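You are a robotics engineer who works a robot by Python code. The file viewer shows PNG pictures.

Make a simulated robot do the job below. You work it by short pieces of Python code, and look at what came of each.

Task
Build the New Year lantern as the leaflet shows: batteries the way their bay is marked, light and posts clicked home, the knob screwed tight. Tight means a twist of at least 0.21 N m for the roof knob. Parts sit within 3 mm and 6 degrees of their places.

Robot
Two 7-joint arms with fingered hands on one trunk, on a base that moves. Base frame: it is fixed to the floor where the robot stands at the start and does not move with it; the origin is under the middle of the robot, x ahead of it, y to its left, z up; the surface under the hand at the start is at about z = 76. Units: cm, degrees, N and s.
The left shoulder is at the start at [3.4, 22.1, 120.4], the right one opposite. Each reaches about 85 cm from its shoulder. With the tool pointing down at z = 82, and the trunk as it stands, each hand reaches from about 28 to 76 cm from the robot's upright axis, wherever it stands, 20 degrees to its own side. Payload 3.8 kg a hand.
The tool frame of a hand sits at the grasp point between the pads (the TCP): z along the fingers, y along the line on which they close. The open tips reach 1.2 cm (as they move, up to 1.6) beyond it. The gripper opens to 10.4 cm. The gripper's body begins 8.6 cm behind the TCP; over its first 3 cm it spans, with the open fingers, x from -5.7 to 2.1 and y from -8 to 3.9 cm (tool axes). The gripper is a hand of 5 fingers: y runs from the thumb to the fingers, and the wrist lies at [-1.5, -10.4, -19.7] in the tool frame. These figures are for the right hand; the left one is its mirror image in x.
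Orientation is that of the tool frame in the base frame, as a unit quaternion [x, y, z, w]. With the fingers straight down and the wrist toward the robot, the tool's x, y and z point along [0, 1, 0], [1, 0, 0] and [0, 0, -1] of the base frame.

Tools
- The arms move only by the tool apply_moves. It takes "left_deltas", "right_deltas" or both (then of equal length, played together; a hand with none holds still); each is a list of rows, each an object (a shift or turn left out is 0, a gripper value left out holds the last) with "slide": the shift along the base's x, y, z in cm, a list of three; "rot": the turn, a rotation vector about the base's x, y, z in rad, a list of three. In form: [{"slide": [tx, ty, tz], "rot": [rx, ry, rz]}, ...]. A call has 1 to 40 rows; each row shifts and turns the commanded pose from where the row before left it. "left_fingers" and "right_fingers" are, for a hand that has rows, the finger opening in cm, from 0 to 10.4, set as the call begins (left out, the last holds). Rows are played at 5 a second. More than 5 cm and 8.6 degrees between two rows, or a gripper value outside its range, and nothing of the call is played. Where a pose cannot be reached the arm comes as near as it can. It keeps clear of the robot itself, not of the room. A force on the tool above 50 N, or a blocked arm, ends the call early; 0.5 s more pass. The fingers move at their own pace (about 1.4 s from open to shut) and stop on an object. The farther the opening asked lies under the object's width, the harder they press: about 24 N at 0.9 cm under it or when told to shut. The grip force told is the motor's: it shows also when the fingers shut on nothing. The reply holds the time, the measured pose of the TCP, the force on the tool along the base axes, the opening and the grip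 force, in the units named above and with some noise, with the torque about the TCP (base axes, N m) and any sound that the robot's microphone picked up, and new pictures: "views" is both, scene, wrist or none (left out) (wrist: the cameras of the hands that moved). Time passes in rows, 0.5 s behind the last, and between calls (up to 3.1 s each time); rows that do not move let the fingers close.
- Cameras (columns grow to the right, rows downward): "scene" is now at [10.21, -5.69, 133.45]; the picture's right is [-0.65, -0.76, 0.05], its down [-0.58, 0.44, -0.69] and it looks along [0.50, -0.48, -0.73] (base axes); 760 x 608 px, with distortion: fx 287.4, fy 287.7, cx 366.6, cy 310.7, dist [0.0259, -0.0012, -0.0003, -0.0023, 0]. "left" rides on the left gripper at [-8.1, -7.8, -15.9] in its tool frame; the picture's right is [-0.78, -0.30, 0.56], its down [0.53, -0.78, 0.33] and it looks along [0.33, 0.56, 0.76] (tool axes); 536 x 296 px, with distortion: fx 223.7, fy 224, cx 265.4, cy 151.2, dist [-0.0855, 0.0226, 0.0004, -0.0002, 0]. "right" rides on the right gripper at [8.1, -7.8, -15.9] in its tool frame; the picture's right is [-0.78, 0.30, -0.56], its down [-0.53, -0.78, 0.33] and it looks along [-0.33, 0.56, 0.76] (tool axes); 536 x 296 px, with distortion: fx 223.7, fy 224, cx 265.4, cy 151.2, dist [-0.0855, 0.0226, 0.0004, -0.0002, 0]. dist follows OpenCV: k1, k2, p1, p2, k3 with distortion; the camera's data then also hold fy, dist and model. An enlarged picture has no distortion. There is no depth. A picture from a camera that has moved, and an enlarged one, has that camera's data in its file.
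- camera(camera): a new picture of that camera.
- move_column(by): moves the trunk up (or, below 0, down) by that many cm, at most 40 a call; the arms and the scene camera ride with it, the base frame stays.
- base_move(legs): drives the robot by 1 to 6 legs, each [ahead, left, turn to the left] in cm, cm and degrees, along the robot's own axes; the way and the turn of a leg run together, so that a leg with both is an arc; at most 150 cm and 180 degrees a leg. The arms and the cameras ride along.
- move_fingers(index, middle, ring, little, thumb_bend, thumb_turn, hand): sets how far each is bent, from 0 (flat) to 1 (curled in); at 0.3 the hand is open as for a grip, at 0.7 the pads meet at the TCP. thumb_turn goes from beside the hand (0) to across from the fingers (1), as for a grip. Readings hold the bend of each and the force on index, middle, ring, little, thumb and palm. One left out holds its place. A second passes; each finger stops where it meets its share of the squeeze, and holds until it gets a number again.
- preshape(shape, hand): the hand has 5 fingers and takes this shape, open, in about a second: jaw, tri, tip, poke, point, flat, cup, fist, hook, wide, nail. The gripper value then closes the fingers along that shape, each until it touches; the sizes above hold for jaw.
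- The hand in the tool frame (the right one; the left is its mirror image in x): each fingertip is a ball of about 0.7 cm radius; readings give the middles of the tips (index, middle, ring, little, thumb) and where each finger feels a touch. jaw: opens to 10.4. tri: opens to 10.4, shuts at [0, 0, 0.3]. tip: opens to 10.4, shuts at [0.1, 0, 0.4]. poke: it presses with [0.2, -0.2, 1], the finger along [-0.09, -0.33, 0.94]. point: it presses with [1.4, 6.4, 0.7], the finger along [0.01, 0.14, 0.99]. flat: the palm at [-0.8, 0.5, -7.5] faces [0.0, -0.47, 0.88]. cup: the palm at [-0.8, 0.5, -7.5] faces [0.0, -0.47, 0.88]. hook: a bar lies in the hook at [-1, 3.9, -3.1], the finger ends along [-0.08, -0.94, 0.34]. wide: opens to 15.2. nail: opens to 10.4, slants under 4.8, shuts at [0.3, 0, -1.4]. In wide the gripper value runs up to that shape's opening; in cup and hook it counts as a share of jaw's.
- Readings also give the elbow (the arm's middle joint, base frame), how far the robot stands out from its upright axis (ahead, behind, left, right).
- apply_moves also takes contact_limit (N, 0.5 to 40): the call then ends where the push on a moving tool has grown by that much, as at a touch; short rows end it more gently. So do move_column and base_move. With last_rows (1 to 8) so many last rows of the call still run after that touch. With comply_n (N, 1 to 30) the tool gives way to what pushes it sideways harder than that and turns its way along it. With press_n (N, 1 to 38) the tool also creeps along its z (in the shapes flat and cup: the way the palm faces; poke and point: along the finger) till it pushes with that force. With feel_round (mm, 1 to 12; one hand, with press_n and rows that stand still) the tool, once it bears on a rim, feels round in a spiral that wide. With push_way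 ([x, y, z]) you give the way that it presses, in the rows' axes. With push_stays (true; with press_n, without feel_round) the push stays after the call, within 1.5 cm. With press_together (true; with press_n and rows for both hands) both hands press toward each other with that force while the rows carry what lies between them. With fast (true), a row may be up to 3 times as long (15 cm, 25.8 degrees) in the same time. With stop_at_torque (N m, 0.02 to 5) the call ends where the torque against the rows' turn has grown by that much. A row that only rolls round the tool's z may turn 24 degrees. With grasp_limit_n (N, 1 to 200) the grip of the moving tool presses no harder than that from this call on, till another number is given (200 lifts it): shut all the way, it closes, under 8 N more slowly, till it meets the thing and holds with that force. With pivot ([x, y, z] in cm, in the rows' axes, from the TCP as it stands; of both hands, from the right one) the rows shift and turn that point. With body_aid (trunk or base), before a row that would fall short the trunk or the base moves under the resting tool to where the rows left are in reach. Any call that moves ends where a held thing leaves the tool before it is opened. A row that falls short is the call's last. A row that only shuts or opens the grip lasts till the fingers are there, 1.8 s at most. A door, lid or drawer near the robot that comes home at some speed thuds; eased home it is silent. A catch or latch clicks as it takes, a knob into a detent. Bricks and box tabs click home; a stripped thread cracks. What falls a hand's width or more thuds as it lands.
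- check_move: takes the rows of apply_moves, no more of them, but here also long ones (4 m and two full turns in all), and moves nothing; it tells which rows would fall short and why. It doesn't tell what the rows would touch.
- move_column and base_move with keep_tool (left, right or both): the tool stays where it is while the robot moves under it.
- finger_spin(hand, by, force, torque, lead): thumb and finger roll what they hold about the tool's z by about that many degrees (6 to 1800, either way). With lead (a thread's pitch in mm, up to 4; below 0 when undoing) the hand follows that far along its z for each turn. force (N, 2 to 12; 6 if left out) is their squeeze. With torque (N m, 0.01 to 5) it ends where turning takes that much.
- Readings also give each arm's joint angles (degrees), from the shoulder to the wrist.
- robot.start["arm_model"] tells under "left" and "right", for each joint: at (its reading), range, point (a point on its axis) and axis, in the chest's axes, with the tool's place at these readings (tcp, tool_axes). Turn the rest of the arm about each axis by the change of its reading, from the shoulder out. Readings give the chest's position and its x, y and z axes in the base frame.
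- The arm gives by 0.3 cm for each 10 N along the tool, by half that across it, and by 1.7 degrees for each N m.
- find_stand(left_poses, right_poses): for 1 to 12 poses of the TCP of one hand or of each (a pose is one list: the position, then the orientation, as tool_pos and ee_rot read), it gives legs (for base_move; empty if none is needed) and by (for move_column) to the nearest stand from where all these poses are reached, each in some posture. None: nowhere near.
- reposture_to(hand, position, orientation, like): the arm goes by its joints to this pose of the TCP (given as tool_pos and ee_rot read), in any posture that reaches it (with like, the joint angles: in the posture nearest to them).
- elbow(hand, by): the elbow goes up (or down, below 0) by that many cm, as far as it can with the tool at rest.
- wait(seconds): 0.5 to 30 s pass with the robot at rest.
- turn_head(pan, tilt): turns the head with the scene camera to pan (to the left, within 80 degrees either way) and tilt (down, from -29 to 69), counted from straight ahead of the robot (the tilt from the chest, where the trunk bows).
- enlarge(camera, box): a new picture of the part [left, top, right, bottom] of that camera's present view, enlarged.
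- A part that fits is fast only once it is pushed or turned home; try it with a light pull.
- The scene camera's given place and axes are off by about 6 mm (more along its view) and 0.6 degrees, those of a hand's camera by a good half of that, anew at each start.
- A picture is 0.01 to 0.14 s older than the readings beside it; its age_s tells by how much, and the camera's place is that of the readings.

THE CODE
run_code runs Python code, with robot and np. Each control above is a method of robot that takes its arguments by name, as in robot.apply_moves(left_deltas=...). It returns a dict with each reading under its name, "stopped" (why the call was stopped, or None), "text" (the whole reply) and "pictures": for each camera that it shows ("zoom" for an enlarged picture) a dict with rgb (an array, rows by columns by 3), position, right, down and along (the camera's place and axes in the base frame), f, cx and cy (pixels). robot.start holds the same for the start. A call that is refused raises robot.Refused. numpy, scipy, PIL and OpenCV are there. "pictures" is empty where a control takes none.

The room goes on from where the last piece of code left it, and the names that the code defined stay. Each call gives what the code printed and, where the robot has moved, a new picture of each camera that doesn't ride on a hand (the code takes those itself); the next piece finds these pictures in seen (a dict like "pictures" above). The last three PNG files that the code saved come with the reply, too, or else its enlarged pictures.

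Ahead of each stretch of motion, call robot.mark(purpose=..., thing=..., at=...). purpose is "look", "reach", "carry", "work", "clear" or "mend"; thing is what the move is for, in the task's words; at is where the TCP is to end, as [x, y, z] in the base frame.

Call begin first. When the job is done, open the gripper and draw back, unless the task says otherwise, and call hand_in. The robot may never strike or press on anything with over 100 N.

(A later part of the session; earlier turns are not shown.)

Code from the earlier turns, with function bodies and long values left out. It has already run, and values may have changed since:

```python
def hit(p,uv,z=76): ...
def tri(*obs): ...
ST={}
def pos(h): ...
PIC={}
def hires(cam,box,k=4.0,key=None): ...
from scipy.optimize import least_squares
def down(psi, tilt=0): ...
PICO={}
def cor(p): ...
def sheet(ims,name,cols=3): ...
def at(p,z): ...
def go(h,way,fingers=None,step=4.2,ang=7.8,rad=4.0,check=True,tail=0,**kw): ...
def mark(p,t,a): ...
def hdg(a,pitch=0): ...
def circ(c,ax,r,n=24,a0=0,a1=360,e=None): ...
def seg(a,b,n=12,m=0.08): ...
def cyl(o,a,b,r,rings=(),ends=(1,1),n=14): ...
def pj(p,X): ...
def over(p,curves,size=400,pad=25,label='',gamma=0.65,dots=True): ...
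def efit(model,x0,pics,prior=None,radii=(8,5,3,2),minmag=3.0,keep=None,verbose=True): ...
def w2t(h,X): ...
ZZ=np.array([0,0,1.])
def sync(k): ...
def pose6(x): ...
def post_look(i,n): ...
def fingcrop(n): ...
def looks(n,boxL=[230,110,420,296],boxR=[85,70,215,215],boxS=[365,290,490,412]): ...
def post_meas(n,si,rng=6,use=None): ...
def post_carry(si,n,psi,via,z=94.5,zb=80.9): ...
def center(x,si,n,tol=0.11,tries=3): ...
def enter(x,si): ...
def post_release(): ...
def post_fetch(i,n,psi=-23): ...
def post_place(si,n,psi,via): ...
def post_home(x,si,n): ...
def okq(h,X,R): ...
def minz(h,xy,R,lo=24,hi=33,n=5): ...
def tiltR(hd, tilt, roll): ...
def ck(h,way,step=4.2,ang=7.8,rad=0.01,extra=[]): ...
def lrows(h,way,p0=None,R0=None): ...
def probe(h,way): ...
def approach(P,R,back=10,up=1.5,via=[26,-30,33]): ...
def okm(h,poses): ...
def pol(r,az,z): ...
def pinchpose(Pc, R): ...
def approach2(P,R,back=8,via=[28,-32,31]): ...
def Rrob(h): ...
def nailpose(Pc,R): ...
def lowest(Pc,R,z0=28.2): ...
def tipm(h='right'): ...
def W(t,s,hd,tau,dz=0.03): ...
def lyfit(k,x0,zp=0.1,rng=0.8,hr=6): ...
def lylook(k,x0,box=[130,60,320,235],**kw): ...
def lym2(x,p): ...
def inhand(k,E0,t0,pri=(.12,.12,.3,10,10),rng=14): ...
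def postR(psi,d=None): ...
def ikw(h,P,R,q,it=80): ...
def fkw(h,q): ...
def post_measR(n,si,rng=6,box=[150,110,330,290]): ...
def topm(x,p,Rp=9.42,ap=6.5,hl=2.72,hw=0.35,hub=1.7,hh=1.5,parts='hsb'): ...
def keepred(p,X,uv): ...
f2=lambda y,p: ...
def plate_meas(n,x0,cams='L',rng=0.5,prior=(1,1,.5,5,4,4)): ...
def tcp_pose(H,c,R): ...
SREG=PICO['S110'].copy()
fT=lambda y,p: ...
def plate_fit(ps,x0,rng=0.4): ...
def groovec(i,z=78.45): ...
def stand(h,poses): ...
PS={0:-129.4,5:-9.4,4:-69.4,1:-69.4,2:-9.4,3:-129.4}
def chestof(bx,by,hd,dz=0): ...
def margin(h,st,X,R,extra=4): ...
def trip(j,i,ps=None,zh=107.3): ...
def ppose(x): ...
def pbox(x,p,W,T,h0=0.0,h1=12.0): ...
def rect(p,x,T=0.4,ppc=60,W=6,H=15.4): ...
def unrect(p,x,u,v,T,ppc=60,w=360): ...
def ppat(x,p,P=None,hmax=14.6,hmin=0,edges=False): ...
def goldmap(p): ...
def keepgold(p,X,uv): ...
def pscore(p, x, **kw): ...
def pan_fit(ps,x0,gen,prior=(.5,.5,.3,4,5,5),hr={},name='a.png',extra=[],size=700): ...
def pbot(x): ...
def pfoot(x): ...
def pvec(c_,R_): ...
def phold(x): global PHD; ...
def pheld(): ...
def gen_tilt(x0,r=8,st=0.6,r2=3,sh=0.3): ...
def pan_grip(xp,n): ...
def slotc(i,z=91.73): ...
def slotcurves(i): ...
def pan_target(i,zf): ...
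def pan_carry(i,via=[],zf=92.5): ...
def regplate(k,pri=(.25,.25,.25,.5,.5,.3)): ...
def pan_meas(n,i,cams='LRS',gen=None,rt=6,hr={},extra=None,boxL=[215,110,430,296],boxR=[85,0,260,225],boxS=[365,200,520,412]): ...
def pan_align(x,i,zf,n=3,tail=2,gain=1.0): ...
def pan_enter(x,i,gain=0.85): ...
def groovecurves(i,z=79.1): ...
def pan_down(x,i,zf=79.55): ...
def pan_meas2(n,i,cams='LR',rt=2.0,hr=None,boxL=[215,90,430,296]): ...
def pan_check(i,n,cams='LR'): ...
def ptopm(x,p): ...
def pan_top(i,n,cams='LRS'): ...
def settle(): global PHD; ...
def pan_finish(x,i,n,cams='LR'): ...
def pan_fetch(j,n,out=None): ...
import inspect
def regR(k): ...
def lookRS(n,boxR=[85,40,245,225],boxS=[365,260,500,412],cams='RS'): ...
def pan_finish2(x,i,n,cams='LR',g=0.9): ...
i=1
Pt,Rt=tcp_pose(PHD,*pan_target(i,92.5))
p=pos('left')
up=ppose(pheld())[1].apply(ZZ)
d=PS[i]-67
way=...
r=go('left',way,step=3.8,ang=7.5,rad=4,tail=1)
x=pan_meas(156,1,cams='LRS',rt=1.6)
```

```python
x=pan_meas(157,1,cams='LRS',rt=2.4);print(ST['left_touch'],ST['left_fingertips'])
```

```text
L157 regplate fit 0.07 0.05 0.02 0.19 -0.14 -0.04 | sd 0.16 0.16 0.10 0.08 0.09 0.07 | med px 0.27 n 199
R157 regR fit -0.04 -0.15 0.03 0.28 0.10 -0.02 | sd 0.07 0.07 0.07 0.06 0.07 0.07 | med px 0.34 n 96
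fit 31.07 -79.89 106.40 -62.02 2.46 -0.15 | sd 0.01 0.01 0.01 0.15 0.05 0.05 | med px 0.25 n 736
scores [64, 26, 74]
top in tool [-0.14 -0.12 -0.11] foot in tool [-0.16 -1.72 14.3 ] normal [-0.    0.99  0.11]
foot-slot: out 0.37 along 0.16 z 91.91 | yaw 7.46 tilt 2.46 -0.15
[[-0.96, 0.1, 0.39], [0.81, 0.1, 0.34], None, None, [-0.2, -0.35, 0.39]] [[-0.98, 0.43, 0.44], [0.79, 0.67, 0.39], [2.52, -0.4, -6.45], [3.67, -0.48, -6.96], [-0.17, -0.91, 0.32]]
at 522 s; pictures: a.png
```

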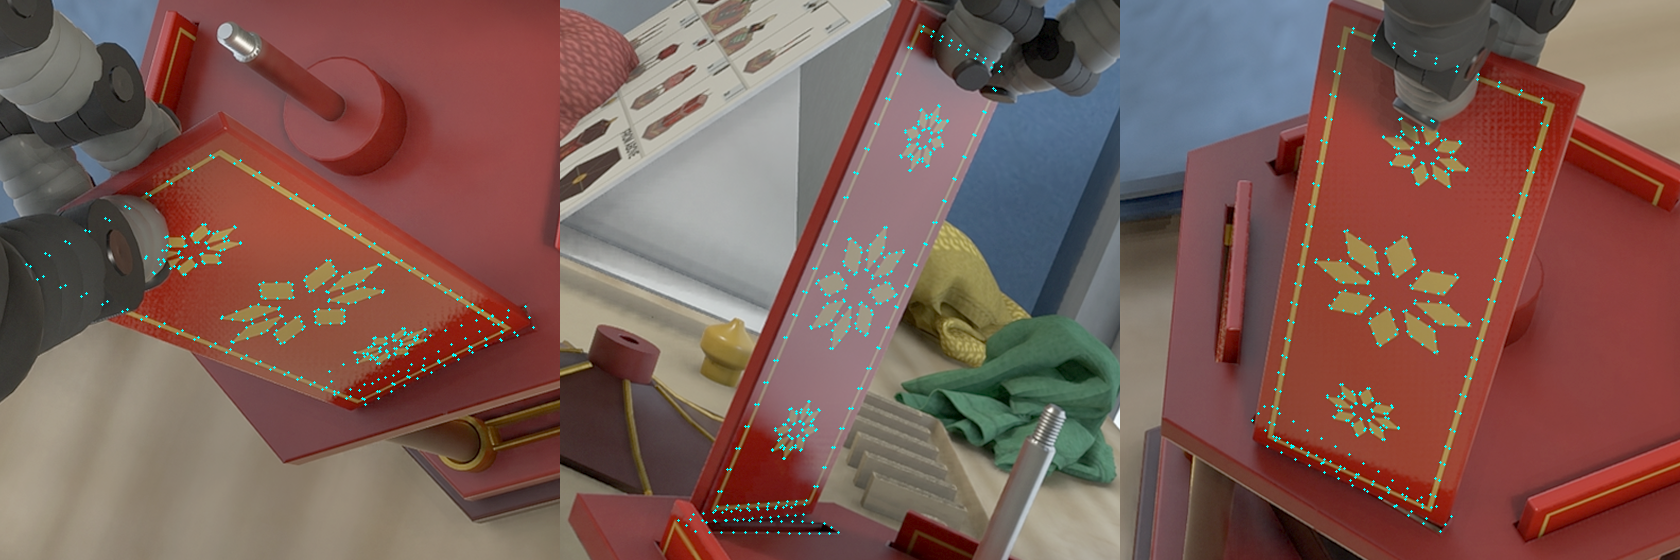

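```python
pan_align(x,1,92.05)
x=pan_meas(158,1,cams='LRS',rt=3.2);print(ST['left_touch'],ST['left_fingertips'])
```

```text
t 522.9 left pos [ 31.06 -79.8  106.52] psi -69.2 z [ 0.04 -0.1  -0.99] F [-0.7, -0.1, -0.8] T [-0.02, 0.05, -0.03] w 0.0 gf 9.4 ff [5.5, 4.2, 0.0, 0.0, 10.0, 0.0] | stopped: None
L158 regplate fit -0.01 0.05 0.07 0.16 -0.25 0.02 | sd 0.15 0.16 0.10 0.09 0.08 0.07 | med px 0.27 n 204
R158 regR fit -0.04 -0.16 0.03 0.28 0.10 -0.03 | sd 0.07 0.07 0.07 0.06 0.07 0.07 | med px 0.34 n 95
fit 31.00 -79.74 106.54 -69.51 -0.08 0.08 | sd 0.01 0.01 0.01 0.14 0.04 0.05 | med px 0.26 n 853
scores [62, 37, 72]
top in tool [-0.15 -0.13 -0.14] foot in tool [-0.17 -1.74 14.27] normal [-0.    0.99  0.11]
foot-slot: out -0.09 along 0.03 z 92.04 | yaw -0.03 tilt -0.08 0.08
[[-0.97, 0.11, 0.41], [0.76, 0.06, 0.31], None, None, [-0.13, -0.34, 0.37]] [[-0.98, 0.43, 0.44], [0.79, 0.67, 0.39], [2.52, -0.4, -6.45], [3.67, -0.48, -6.96], [-0.17, -0.91, 0.32]]
at 523 s; pictures: scene, a.png
```

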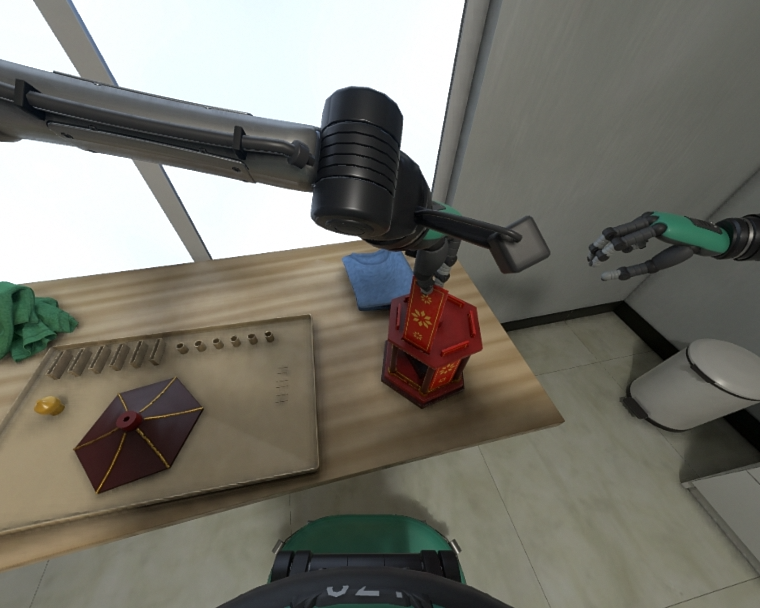

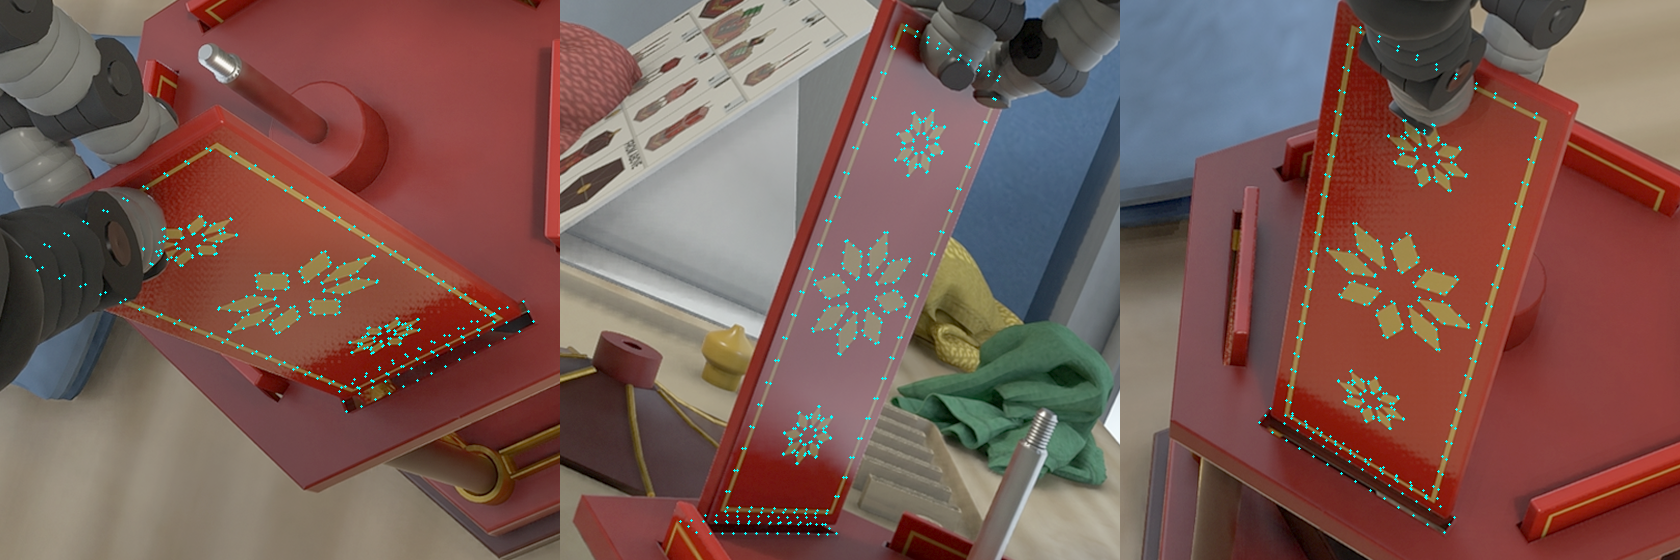

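```python
pan_enter(x,1)
x=pan_meas(159,1,cams='LRS',rt=1.2,hr={c:dict(hmax=13.2) for c in('left','right','scene')})
```

```text
t 525.0 left pos [ 31.16 -79.71 105.16] psi -69.1 z [ 0.04 -0.1  -0.99] F [0.2, 0.9, -0.3] T [0.01, -0.01, 0.0] w 0.0 gf 9.4 ff [5.5, 4.4, 0.0, 0.0, 10.0, 0.0] | stopped: None
L159 regplate fit 0.07 0.05 0.12 0.14 -0.19 -0.11 | sd 0.14 0.15 0.10 0.08 0.07 0.07 | med px 0.27 n 199
R159 regR fit -0.04 -0.16 0.04 0.27 0.10 -0.03 | sd 0.07 0.07 0.07 0.06 0.07 0.07 | med px 0.32 n 98
fit 31.09 -79.61 105.21 -69.67 -0.03 0.05 | sd 0.01 0.01 0.01 0.14 0.05 0.05 | med px 0.25 n 803
scores [60, 37, 67]
top in tool [-0.13 -0.13 -0.13] foot in tool [-0.16 -1.75 14.28] normal [-0.01  0.99  0.11]
foot-slot: out 0.01 along -0.09 z 90.71 | yaw -0.19 tilt -0.03 0.05
at 525 s; pictures: scene, a.png
```

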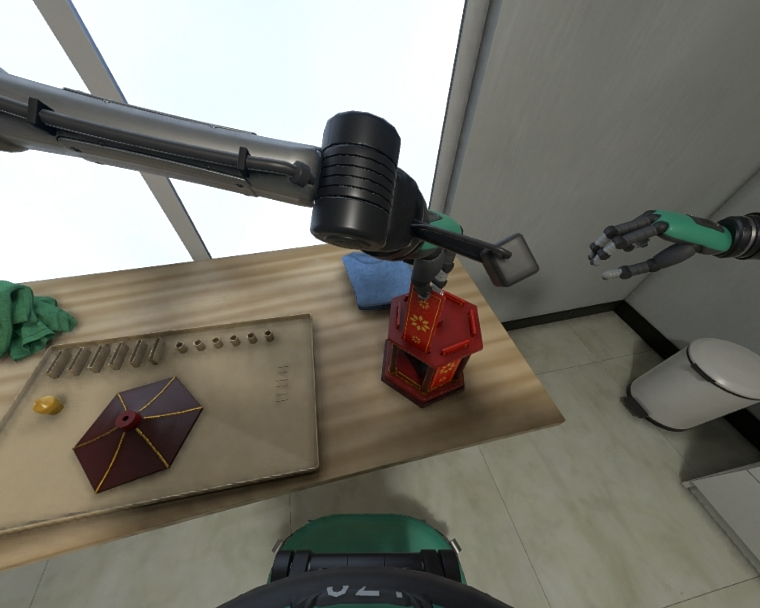

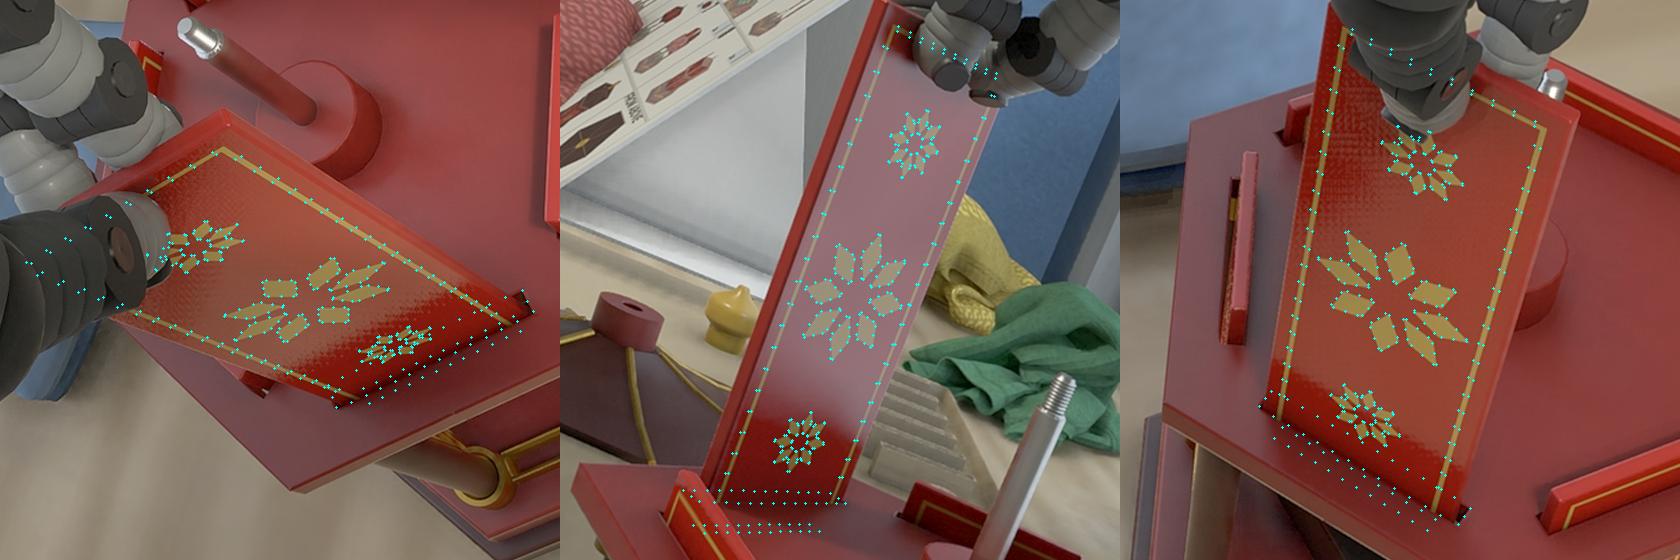

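```python
r=pan_down(x,1)
x=pan_meas2(160,1,cams='LRS',hr={'right':dict(hmax=2.4)})
```

```text
t 530.0 left pos [ 31.22 -79.66  93.98] psi -69.1 z [ 0.04 -0.1  -0.99] F [-0.6, -0.7, -0.6] T [0.04, 0.01, 0.0] w 0.0 gf 8.8 ff [5.3, 4.5, 0.1, 0.0, 9.6, 0.0] | stopped: None
L160 regplate fit -0.04 0.02 -0.04 0.22 -0.24 -0.12 | sd 0.16 0.12 0.10 0.04 0.04 0.08 | med px 0.58 n 150
R160 regR fit -0.02 -0.16 0.03 0.27 0.09 -0.03 | sd 0.07 0.07 0.07 0.06 0.07 0.07 | med px 0.32 n 96
fit 31.06 -79.61 94.04 -70.68 0.47 -0.04 | sd 0.01 0.01 0.02 0.15 0.05 0.07 | med px 0.25 n 555
scores [46, 3, 45]
top in tool [-0.11 -0.15 -0.18] foot in tool [-0.15 -1.91 14.21] normal [-0.03  0.99  0.12]
foot-groove: out 0.07 along -0.08 z 79.55 | in slot out 0.05 along -0.04 | yaw -1.28
at 530 s; pictures: scene, a.png
```

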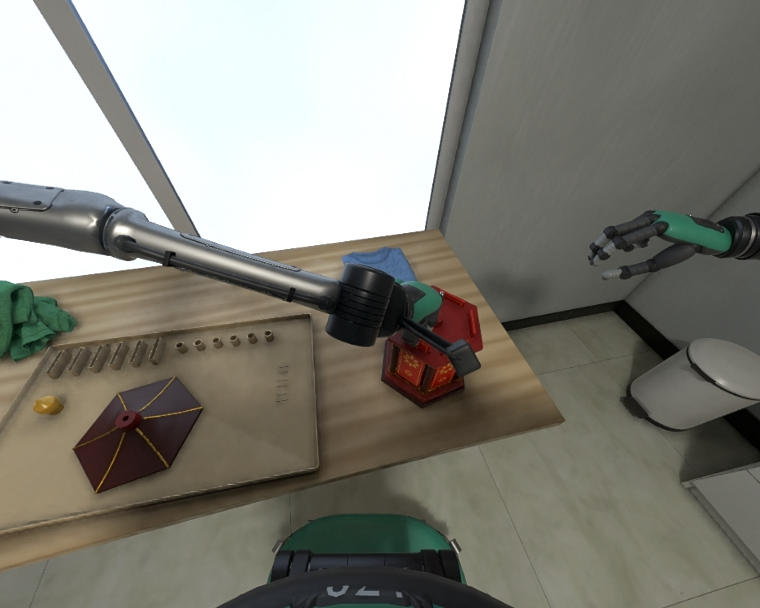

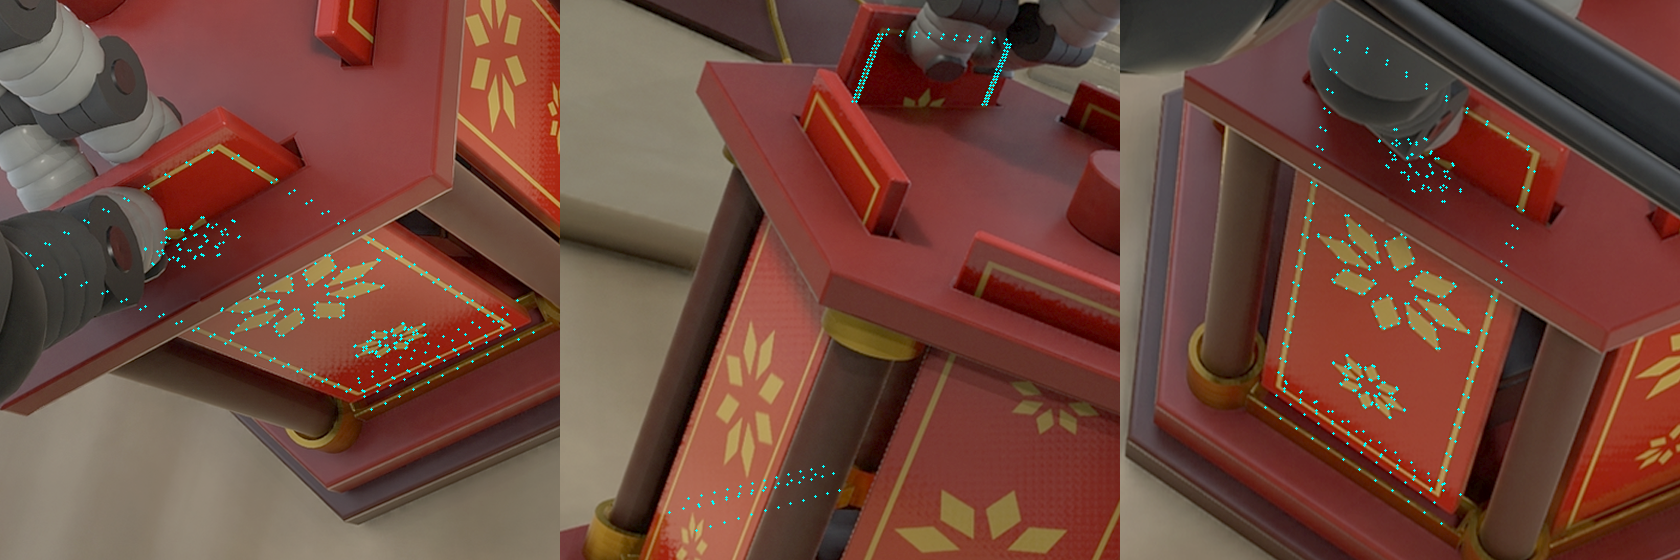

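```python
x=pan_finish2(x,1,161,cams='LS',g=0.7)
```

```text
shift [-0.01 -0.03  0.  ] turn [-0.15  0.12  0.  ]
t 531.5 left pos [ 31.12 -79.75  93.29] psi -69.1 z [ 0.04 -0.1  -0.99] F [0.0, 0.4, -1.1] T [0.03, 0.01, -0.03] w 0.0 gf 9.1 ff [5.2, 4.5, 0.0, 0.1, 9.6, 0.0] | stopped: None
foot now ~78.95
t 533.6 left pos [ 30.92 -79.68  94.83] psi -69.1 z [ 0.04 -0.1  -0.99] F [0.1, -0.1, 0.2] T [-0.03, 0.02, -0.03] w 1.68 gf 0.1 ff [0.1, 0.0, 0.0, 0.0, 0.0, 0.1] | stopped: None
L161 regplate fit -0.11 0.13 -0.13 0.15 -0.09 -0.11 | sd 0.17 0.13 0.12 0.05 0.05 0.09 | med px 0.74 n 158
fit 30.85 -79.55 93.10 -70.99 -0.13 -0.09 | sd 0.02 0.02 0.03 0.18 0.06 0.10 | med px 0.25 n 481
scores [43, 44]
SEAT side 1: out 0.05 along 0.10 foot z 78.60 top z 93.10
at 534 s; pictures: scene, a.png
```

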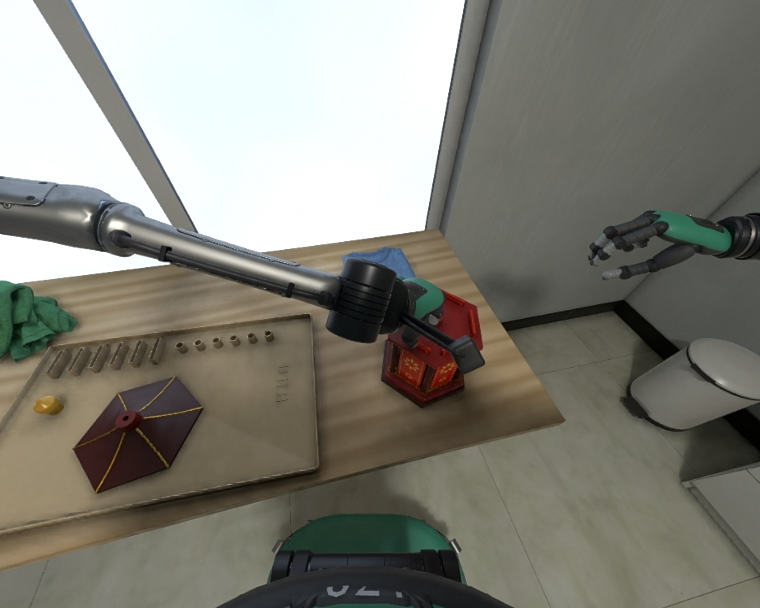

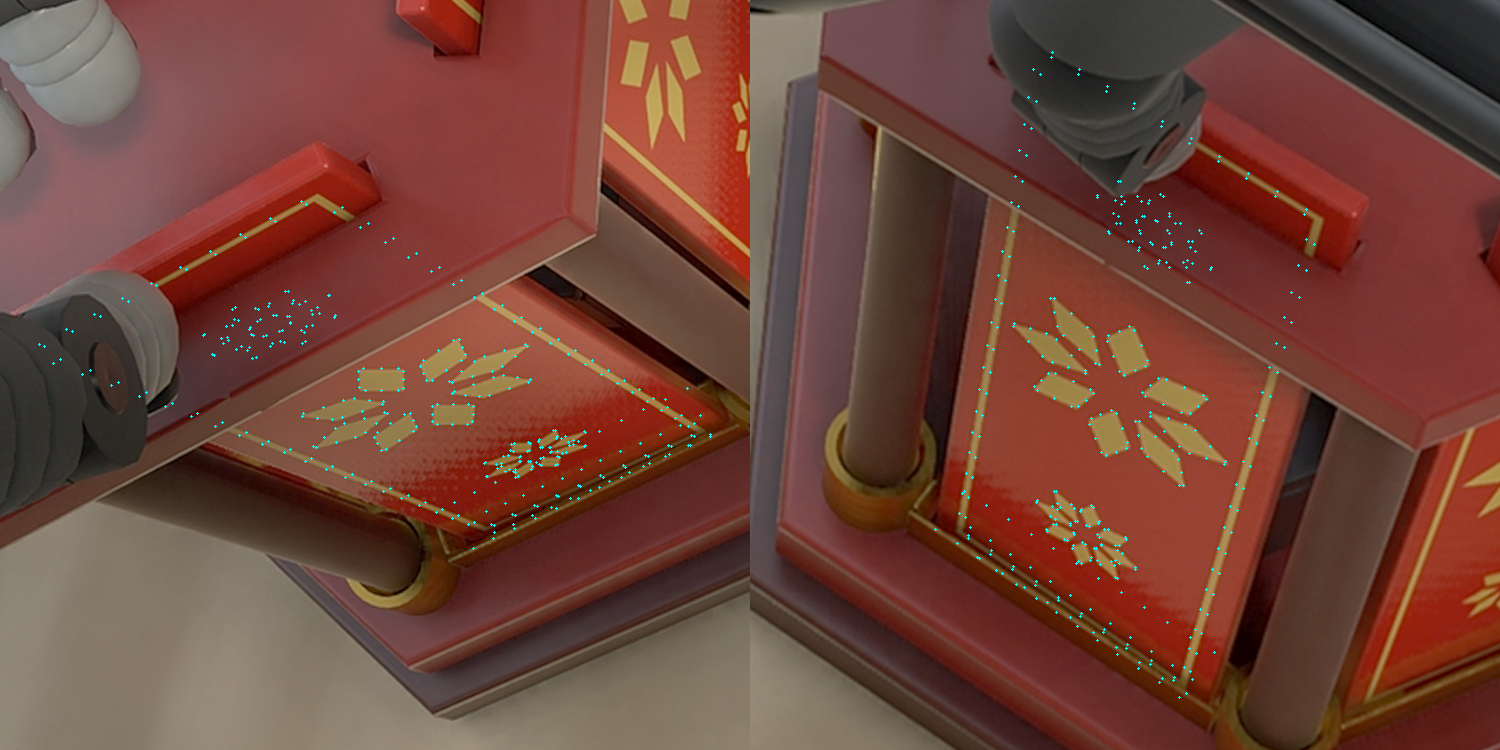

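```python
hires('scene',[20,365,215,505],6,'S162');PICO['S162']=SREG.copy()
hires('right',[90,30,200,110],6,'R162');hires('right',[85,40,245,225],6,'R162b');regR('R162b');PICO['R162']=PICO['R162b'].copy()
from PIL import Image
Image.fromarray(PIC['S162']['rgb']).save('a.png');Image.fromarray(PIC['R162']['rgb']).save('b.png');Image.fromarray(PIC['L154w']['rgb']).save('c.png')
```

```text
R162b regR fit -0.03 -0.16 0.04 0.27 0.10 -0.03 | sd 0.07 0.07 0.07 0.06 0.07 0.07 | med px 0.35 n 97
at 534 s; pictures: a.png, b.png, c.png
```

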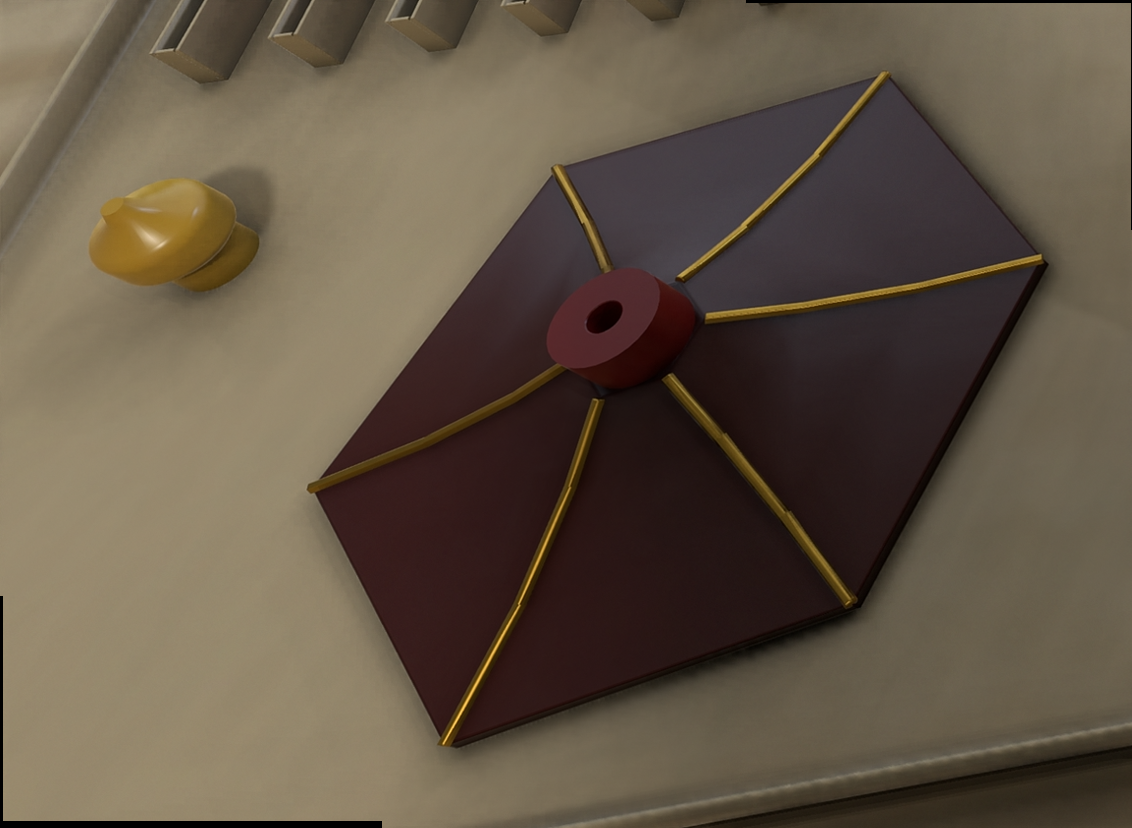

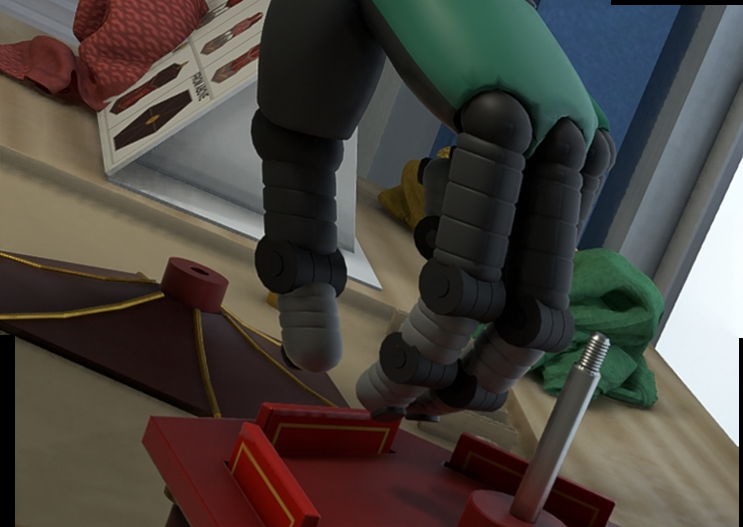

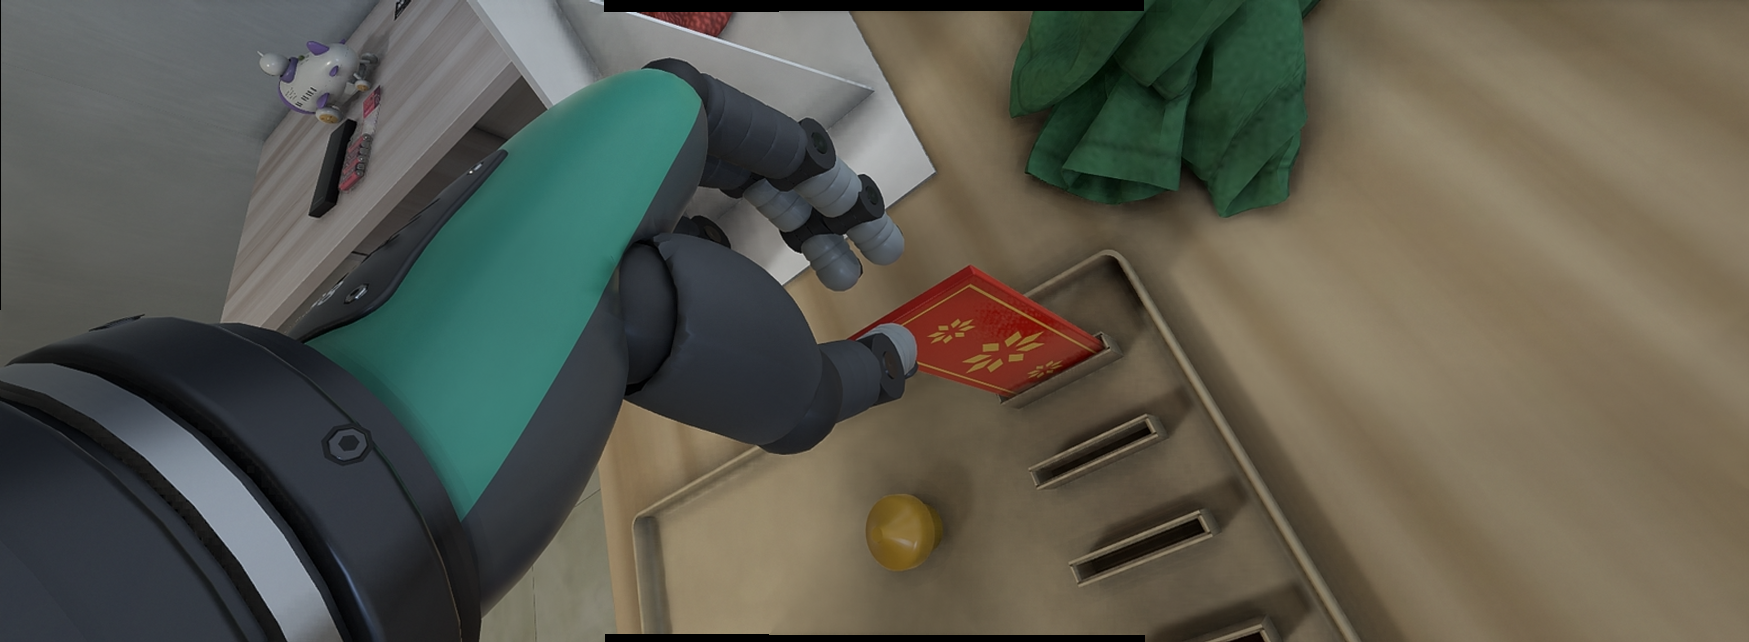

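```python
pS=cor('S162');pR=cor('R162')
obs={ # corner heading index k (heading=yaw+60k): knots inner..outer
 }
ends={'a':(1041,259),'b':(852,603),'c':(445,743),'d':(311,488),'e':(557,168),'f':(886,74)}
for k,v in ends.items():
    X=hit(pS,v,77.0) if True else None
    print(k,X,np.degrees(np.arctan2(X[1]+32.64,X[0]-50.83)),np.hypot(X[1]+32.64,X[0]-50.83))
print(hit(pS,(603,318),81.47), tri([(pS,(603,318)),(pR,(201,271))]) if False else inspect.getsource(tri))
```

```text
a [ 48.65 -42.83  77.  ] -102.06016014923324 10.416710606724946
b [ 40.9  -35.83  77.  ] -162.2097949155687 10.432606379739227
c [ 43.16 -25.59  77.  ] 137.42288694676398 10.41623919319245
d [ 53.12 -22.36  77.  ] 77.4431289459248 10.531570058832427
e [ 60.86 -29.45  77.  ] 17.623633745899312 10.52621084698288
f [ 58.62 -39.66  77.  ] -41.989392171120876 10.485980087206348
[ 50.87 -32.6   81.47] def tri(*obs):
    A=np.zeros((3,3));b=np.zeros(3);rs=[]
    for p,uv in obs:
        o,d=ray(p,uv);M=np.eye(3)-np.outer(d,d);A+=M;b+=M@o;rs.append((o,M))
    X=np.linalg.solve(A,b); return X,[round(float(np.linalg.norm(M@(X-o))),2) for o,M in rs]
at 534 s; pictures: none, as the robot has not moved
```

```python
print(tri((pS,(603,318)),(pR,(201,271))))
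kn={-2:[(706,318),(803,305),None,(1041,259)],3:[(668,376),(725,437),(790,517),(852,603)],2:[(598,401),(570,489),(520,605),(445,743)],1:[None,None,(430,441),(311,488)],0:[None,None,(582,220),(557,168)],-1:[(680,279),(746,226),(819,154),(886,74)]}
def res(v):
    c=np.array([v[0],v[1],0]);e=[]
    for k,L in kn.items():
        for j,uv in enumerate(L):
            if uv is None: continue
            e+=list(pj(pS,(c+hdg(v[2]+60*k)*v[3+j]+[0,0,v[7+j]])[None])[0]-uv)
    e+=list(pj(pS,np.array([[v[0],v[1],v[11]]]))[0]-(603,318))
    e.append((v[10]-76.95)*50)
    return np.array(e)
s=least_squares(res,[50.85,-32.6,17.6,2,4.8,7.6,10.5,79.8,78.4,77.6,77,81.47]);print(np.round(s.x,2),np.round(s.fun,1))
v=s.x
RS=np.r_[v[3:7],v[7:11]-v[11],0.13,1.5,0.5,10.5,76.9-v[11],76.38-v[11],-1.5]  # r0..3,z0..3,rib r,hub r,hole r,rimR,rim top z,rim bottom z,hub base z
def roofm(x,p,S=None,parts='rhoe',kk=range(6)):
    S=RS if S is None else S;c_,R_=pose6(x);o=p['position'];L=lambda w:c_+R_.apply(w);ax=R_.apply(ZZ);out=[]
    for k in kk:
        h_=hdg(60*k)
        if 'r' in parts:
            for j in range(3):
                out+=cyl(o,L(h_*S[j]+[0,0,S[4+j]]),L(h_*S[j+1]+[0,0,S[5+j]]),S[8],ends=(0,0),n=6)
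        if 'e' in parts:
            n_=R_.apply(hdg(60*k+30));m_=L(hdg(60*k+30)*S[11]*.866+[0,0,S[12]]);front=(x0ref(x,o,k)>0)
            z_=S[13] if front else S[12]
            out.append(seg(L(h_*S[11]+[0,0,z_]),L(hdg(60*k+60)*S[11]+[0,0,z_]),14))
    if 'h' in parts:
        out.append(circ(c_,ax,S[9],30,0,348));out+=cyl(o,c_,L([0,0,-1.3]),S[9],ends=(0,0),n=5)
    if 'o' in parts: out.append(circ(c_,ax,S[10],16,0,337))
    return out
def x0ref(x,o,k):
    c_,R_=pose6(x);n_=R_.apply(hdg(60*k+30));return (o-c_)@n_-9.1
XR=np.array([v[0],v[1],v[11],v[2],0,0])
sheet([over(pS,roofm(XR,pS),900),over(pR,roofm(XR,pR),700)],'a.png',2)
```

```text
(array([ 50.93, -32.59,  81.45]), [0.04, 0.04])
[ 50.93 -32.6   17.85   1.85   4.07   7.08  10.48  79.65  78.53  77.52  76.95  81.43] [ 1.1 -1.1  2.3  0.8  0.8 -1.5 -1.   1.3 -3.1  1.3 -3.1 -0.8  0.1 -1.3  0.4 -2.   0.3 -1.4 -0.3  1.1  0.4  0.7 -3.8  1.1  1.2 -0.   5.1  3.  -1.2  0.5  0.5
 -0.   0.1  0.1 -0.2  0.5 -0.2 -0.7  0.9 -1.6 -0. ]
at 534 s; pictures: a.png
```

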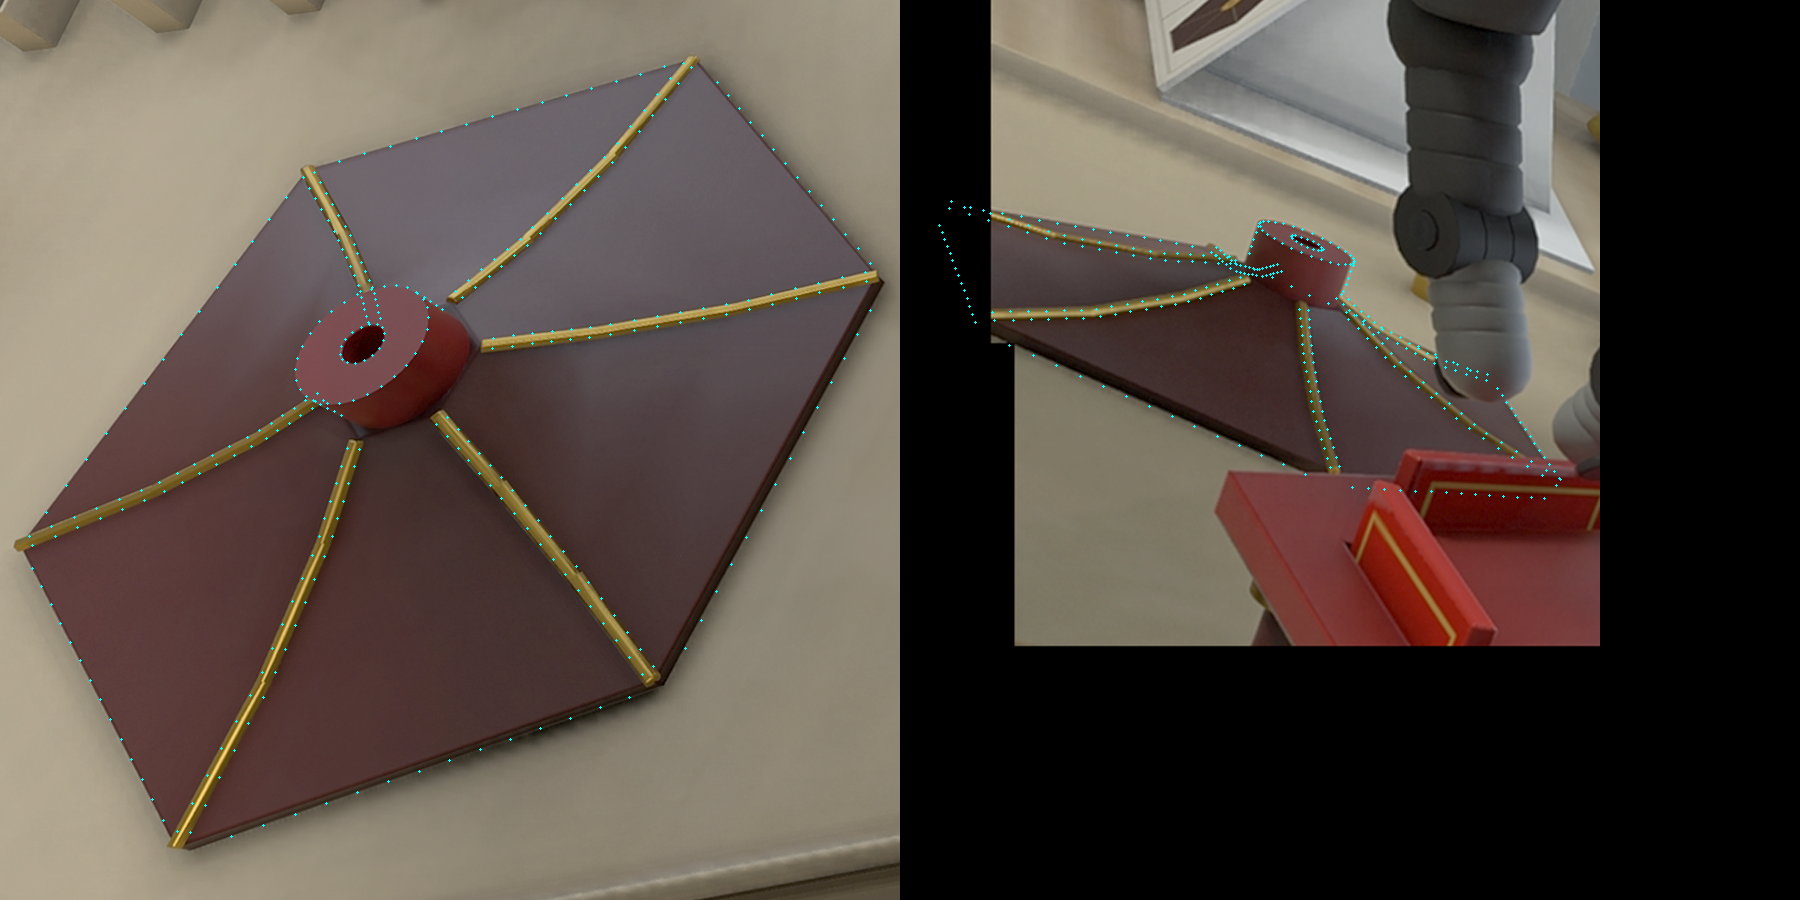

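```python
p=pos('left');PSR=-72.2
G=np.array([50.92,-32.6,83.6])
way=[(p+[0.3,2.0,2.5],None),(np.array([43,-55,94.]),down(PSR)),(at(G,87.5),None),(G,None)]
print(probe('left',way))
print(probe('left',way+[(at(G,81.2),None),(at(G,88),None),(np.array([44,-55,103.]),down(-100)),(np.array([33.3,-85.7,106.]),down(-129.5)),(np.array([33.3,-85.7,98.]),None)]))
print(probe('left',way+[(at(G,81.2),None),(at(G,88),None),(np.array([47,-60,105.]),down(-100)),(np.array([33.3,-85.7,106.]),down(-129.5)),(np.array([33.3,-85.7,98.]),None)]))
```

```text
(0, 0.0, '')
(0, 0.0, '')
(0, 0.0, '')
at 534 s; pictures: scene
```

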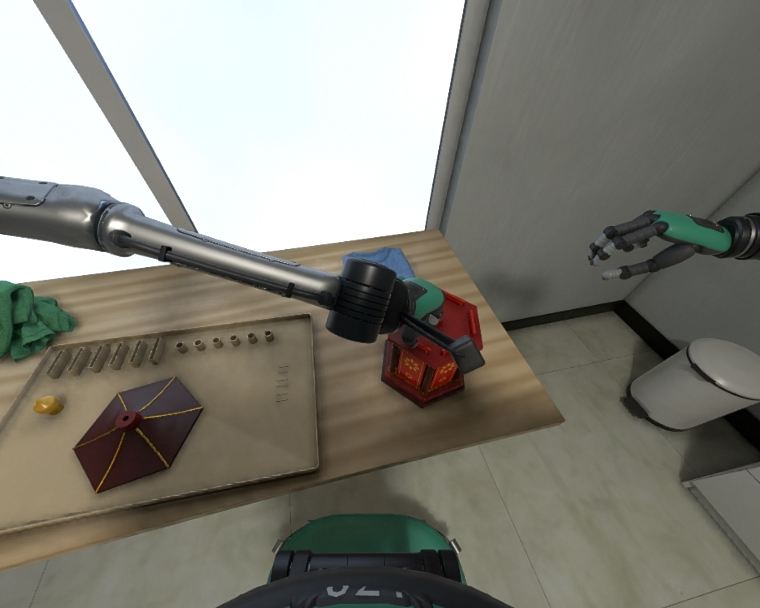

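```python
pL=cor('L154w')
print(hit(pL,(935,175),76),hit(pR,(105,178),76),hit(pR,(383,287),76))
print(tri((pL,(935,175)),(pR,(383,287))))
hires('right',[60,0,220,100],4,'R163');PICO['R163']=PICO['R162b'].copy();Image.fromarray(PIC['R163']['rgb']).save('a.png')
print(ST['left_elbow'] if 'left_elbow' in ST else [k for k in ST])
```

```text
[77.93 -6.33 76.  ] [60.45  0.9  76.  ] [79.29 -4.61 76.  ]
(array([77.94, -6.73, 76.58]), [0.02, 0.02])
[44.43, -40.85, 123.97]
at 534 s; pictures: a.png
```

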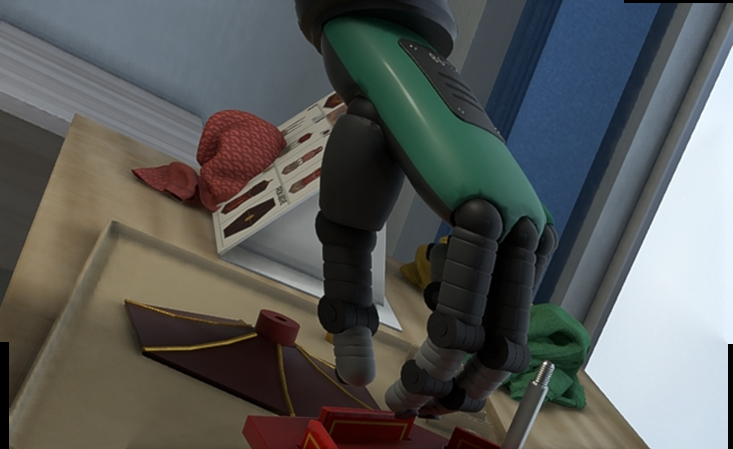

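```python
mark('reach','roof',at(G,81.3))
r=go('left',way,fingers=4.8,rad=4);print(ST['left_elbow'],ST['left_joint angles'])
hires('left',[150,40,480,296],4,'L164');sync('L164');pL=cor('L164')
x=efit(lambda x,p:roofm(x,p),XR,[pL],prior=(1,1,.5,3,2,2),radii=(14,10,6,3,2))
print('hub in tool',w2t('left',x[:3]))
sheet([over(pL,roofm(x,pL),1000)],'b.png',1)
xs=pan_check(1,164,'RS')
```

```text
t 537.1 left pos [ 50.85 -32.72  83.69] psi -71.7 z [-0. -0. -1.] F [1.1, -0.2, 0.8] T [0.02, -0.01, 0.0] w 4.68 gf 0.1 ff [0.1, 0.1, 0.0, 0.0, 0.0, 0.1] | stopped: None
[23.7, -6.41, 116.38] [107.1, 113.0, -127.6, 113.7, 105.5, -40.6, -53.3]
fit 50.76 -32.53 81.52 17.54 -0.17 -0.13 | sd 0.01 0.01 0.02 0.07 0.12 0.13 | med px 0.58 n 294
hub in tool [-0.1  -0.16  2.09]
R164 regR fit -0.05 -0.17 0.03 0.22 0.10 -0.06 | sd 0.07 0.07 0.07 0.06 0.07 0.07 | med px 0.33 n 93
fit 30.90 -79.64 92.98 -70.67 0.03 -0.02 | sd 0.02 0.01 0.01 0.28 0.08 0.11 | med px 0.24 n 341
scores [8, 46]
SEAT side 1: out -0.02 along 0.07 foot z 78.48 top z 92.98
at 537 s; pictures: scene, b.png, a.png
```

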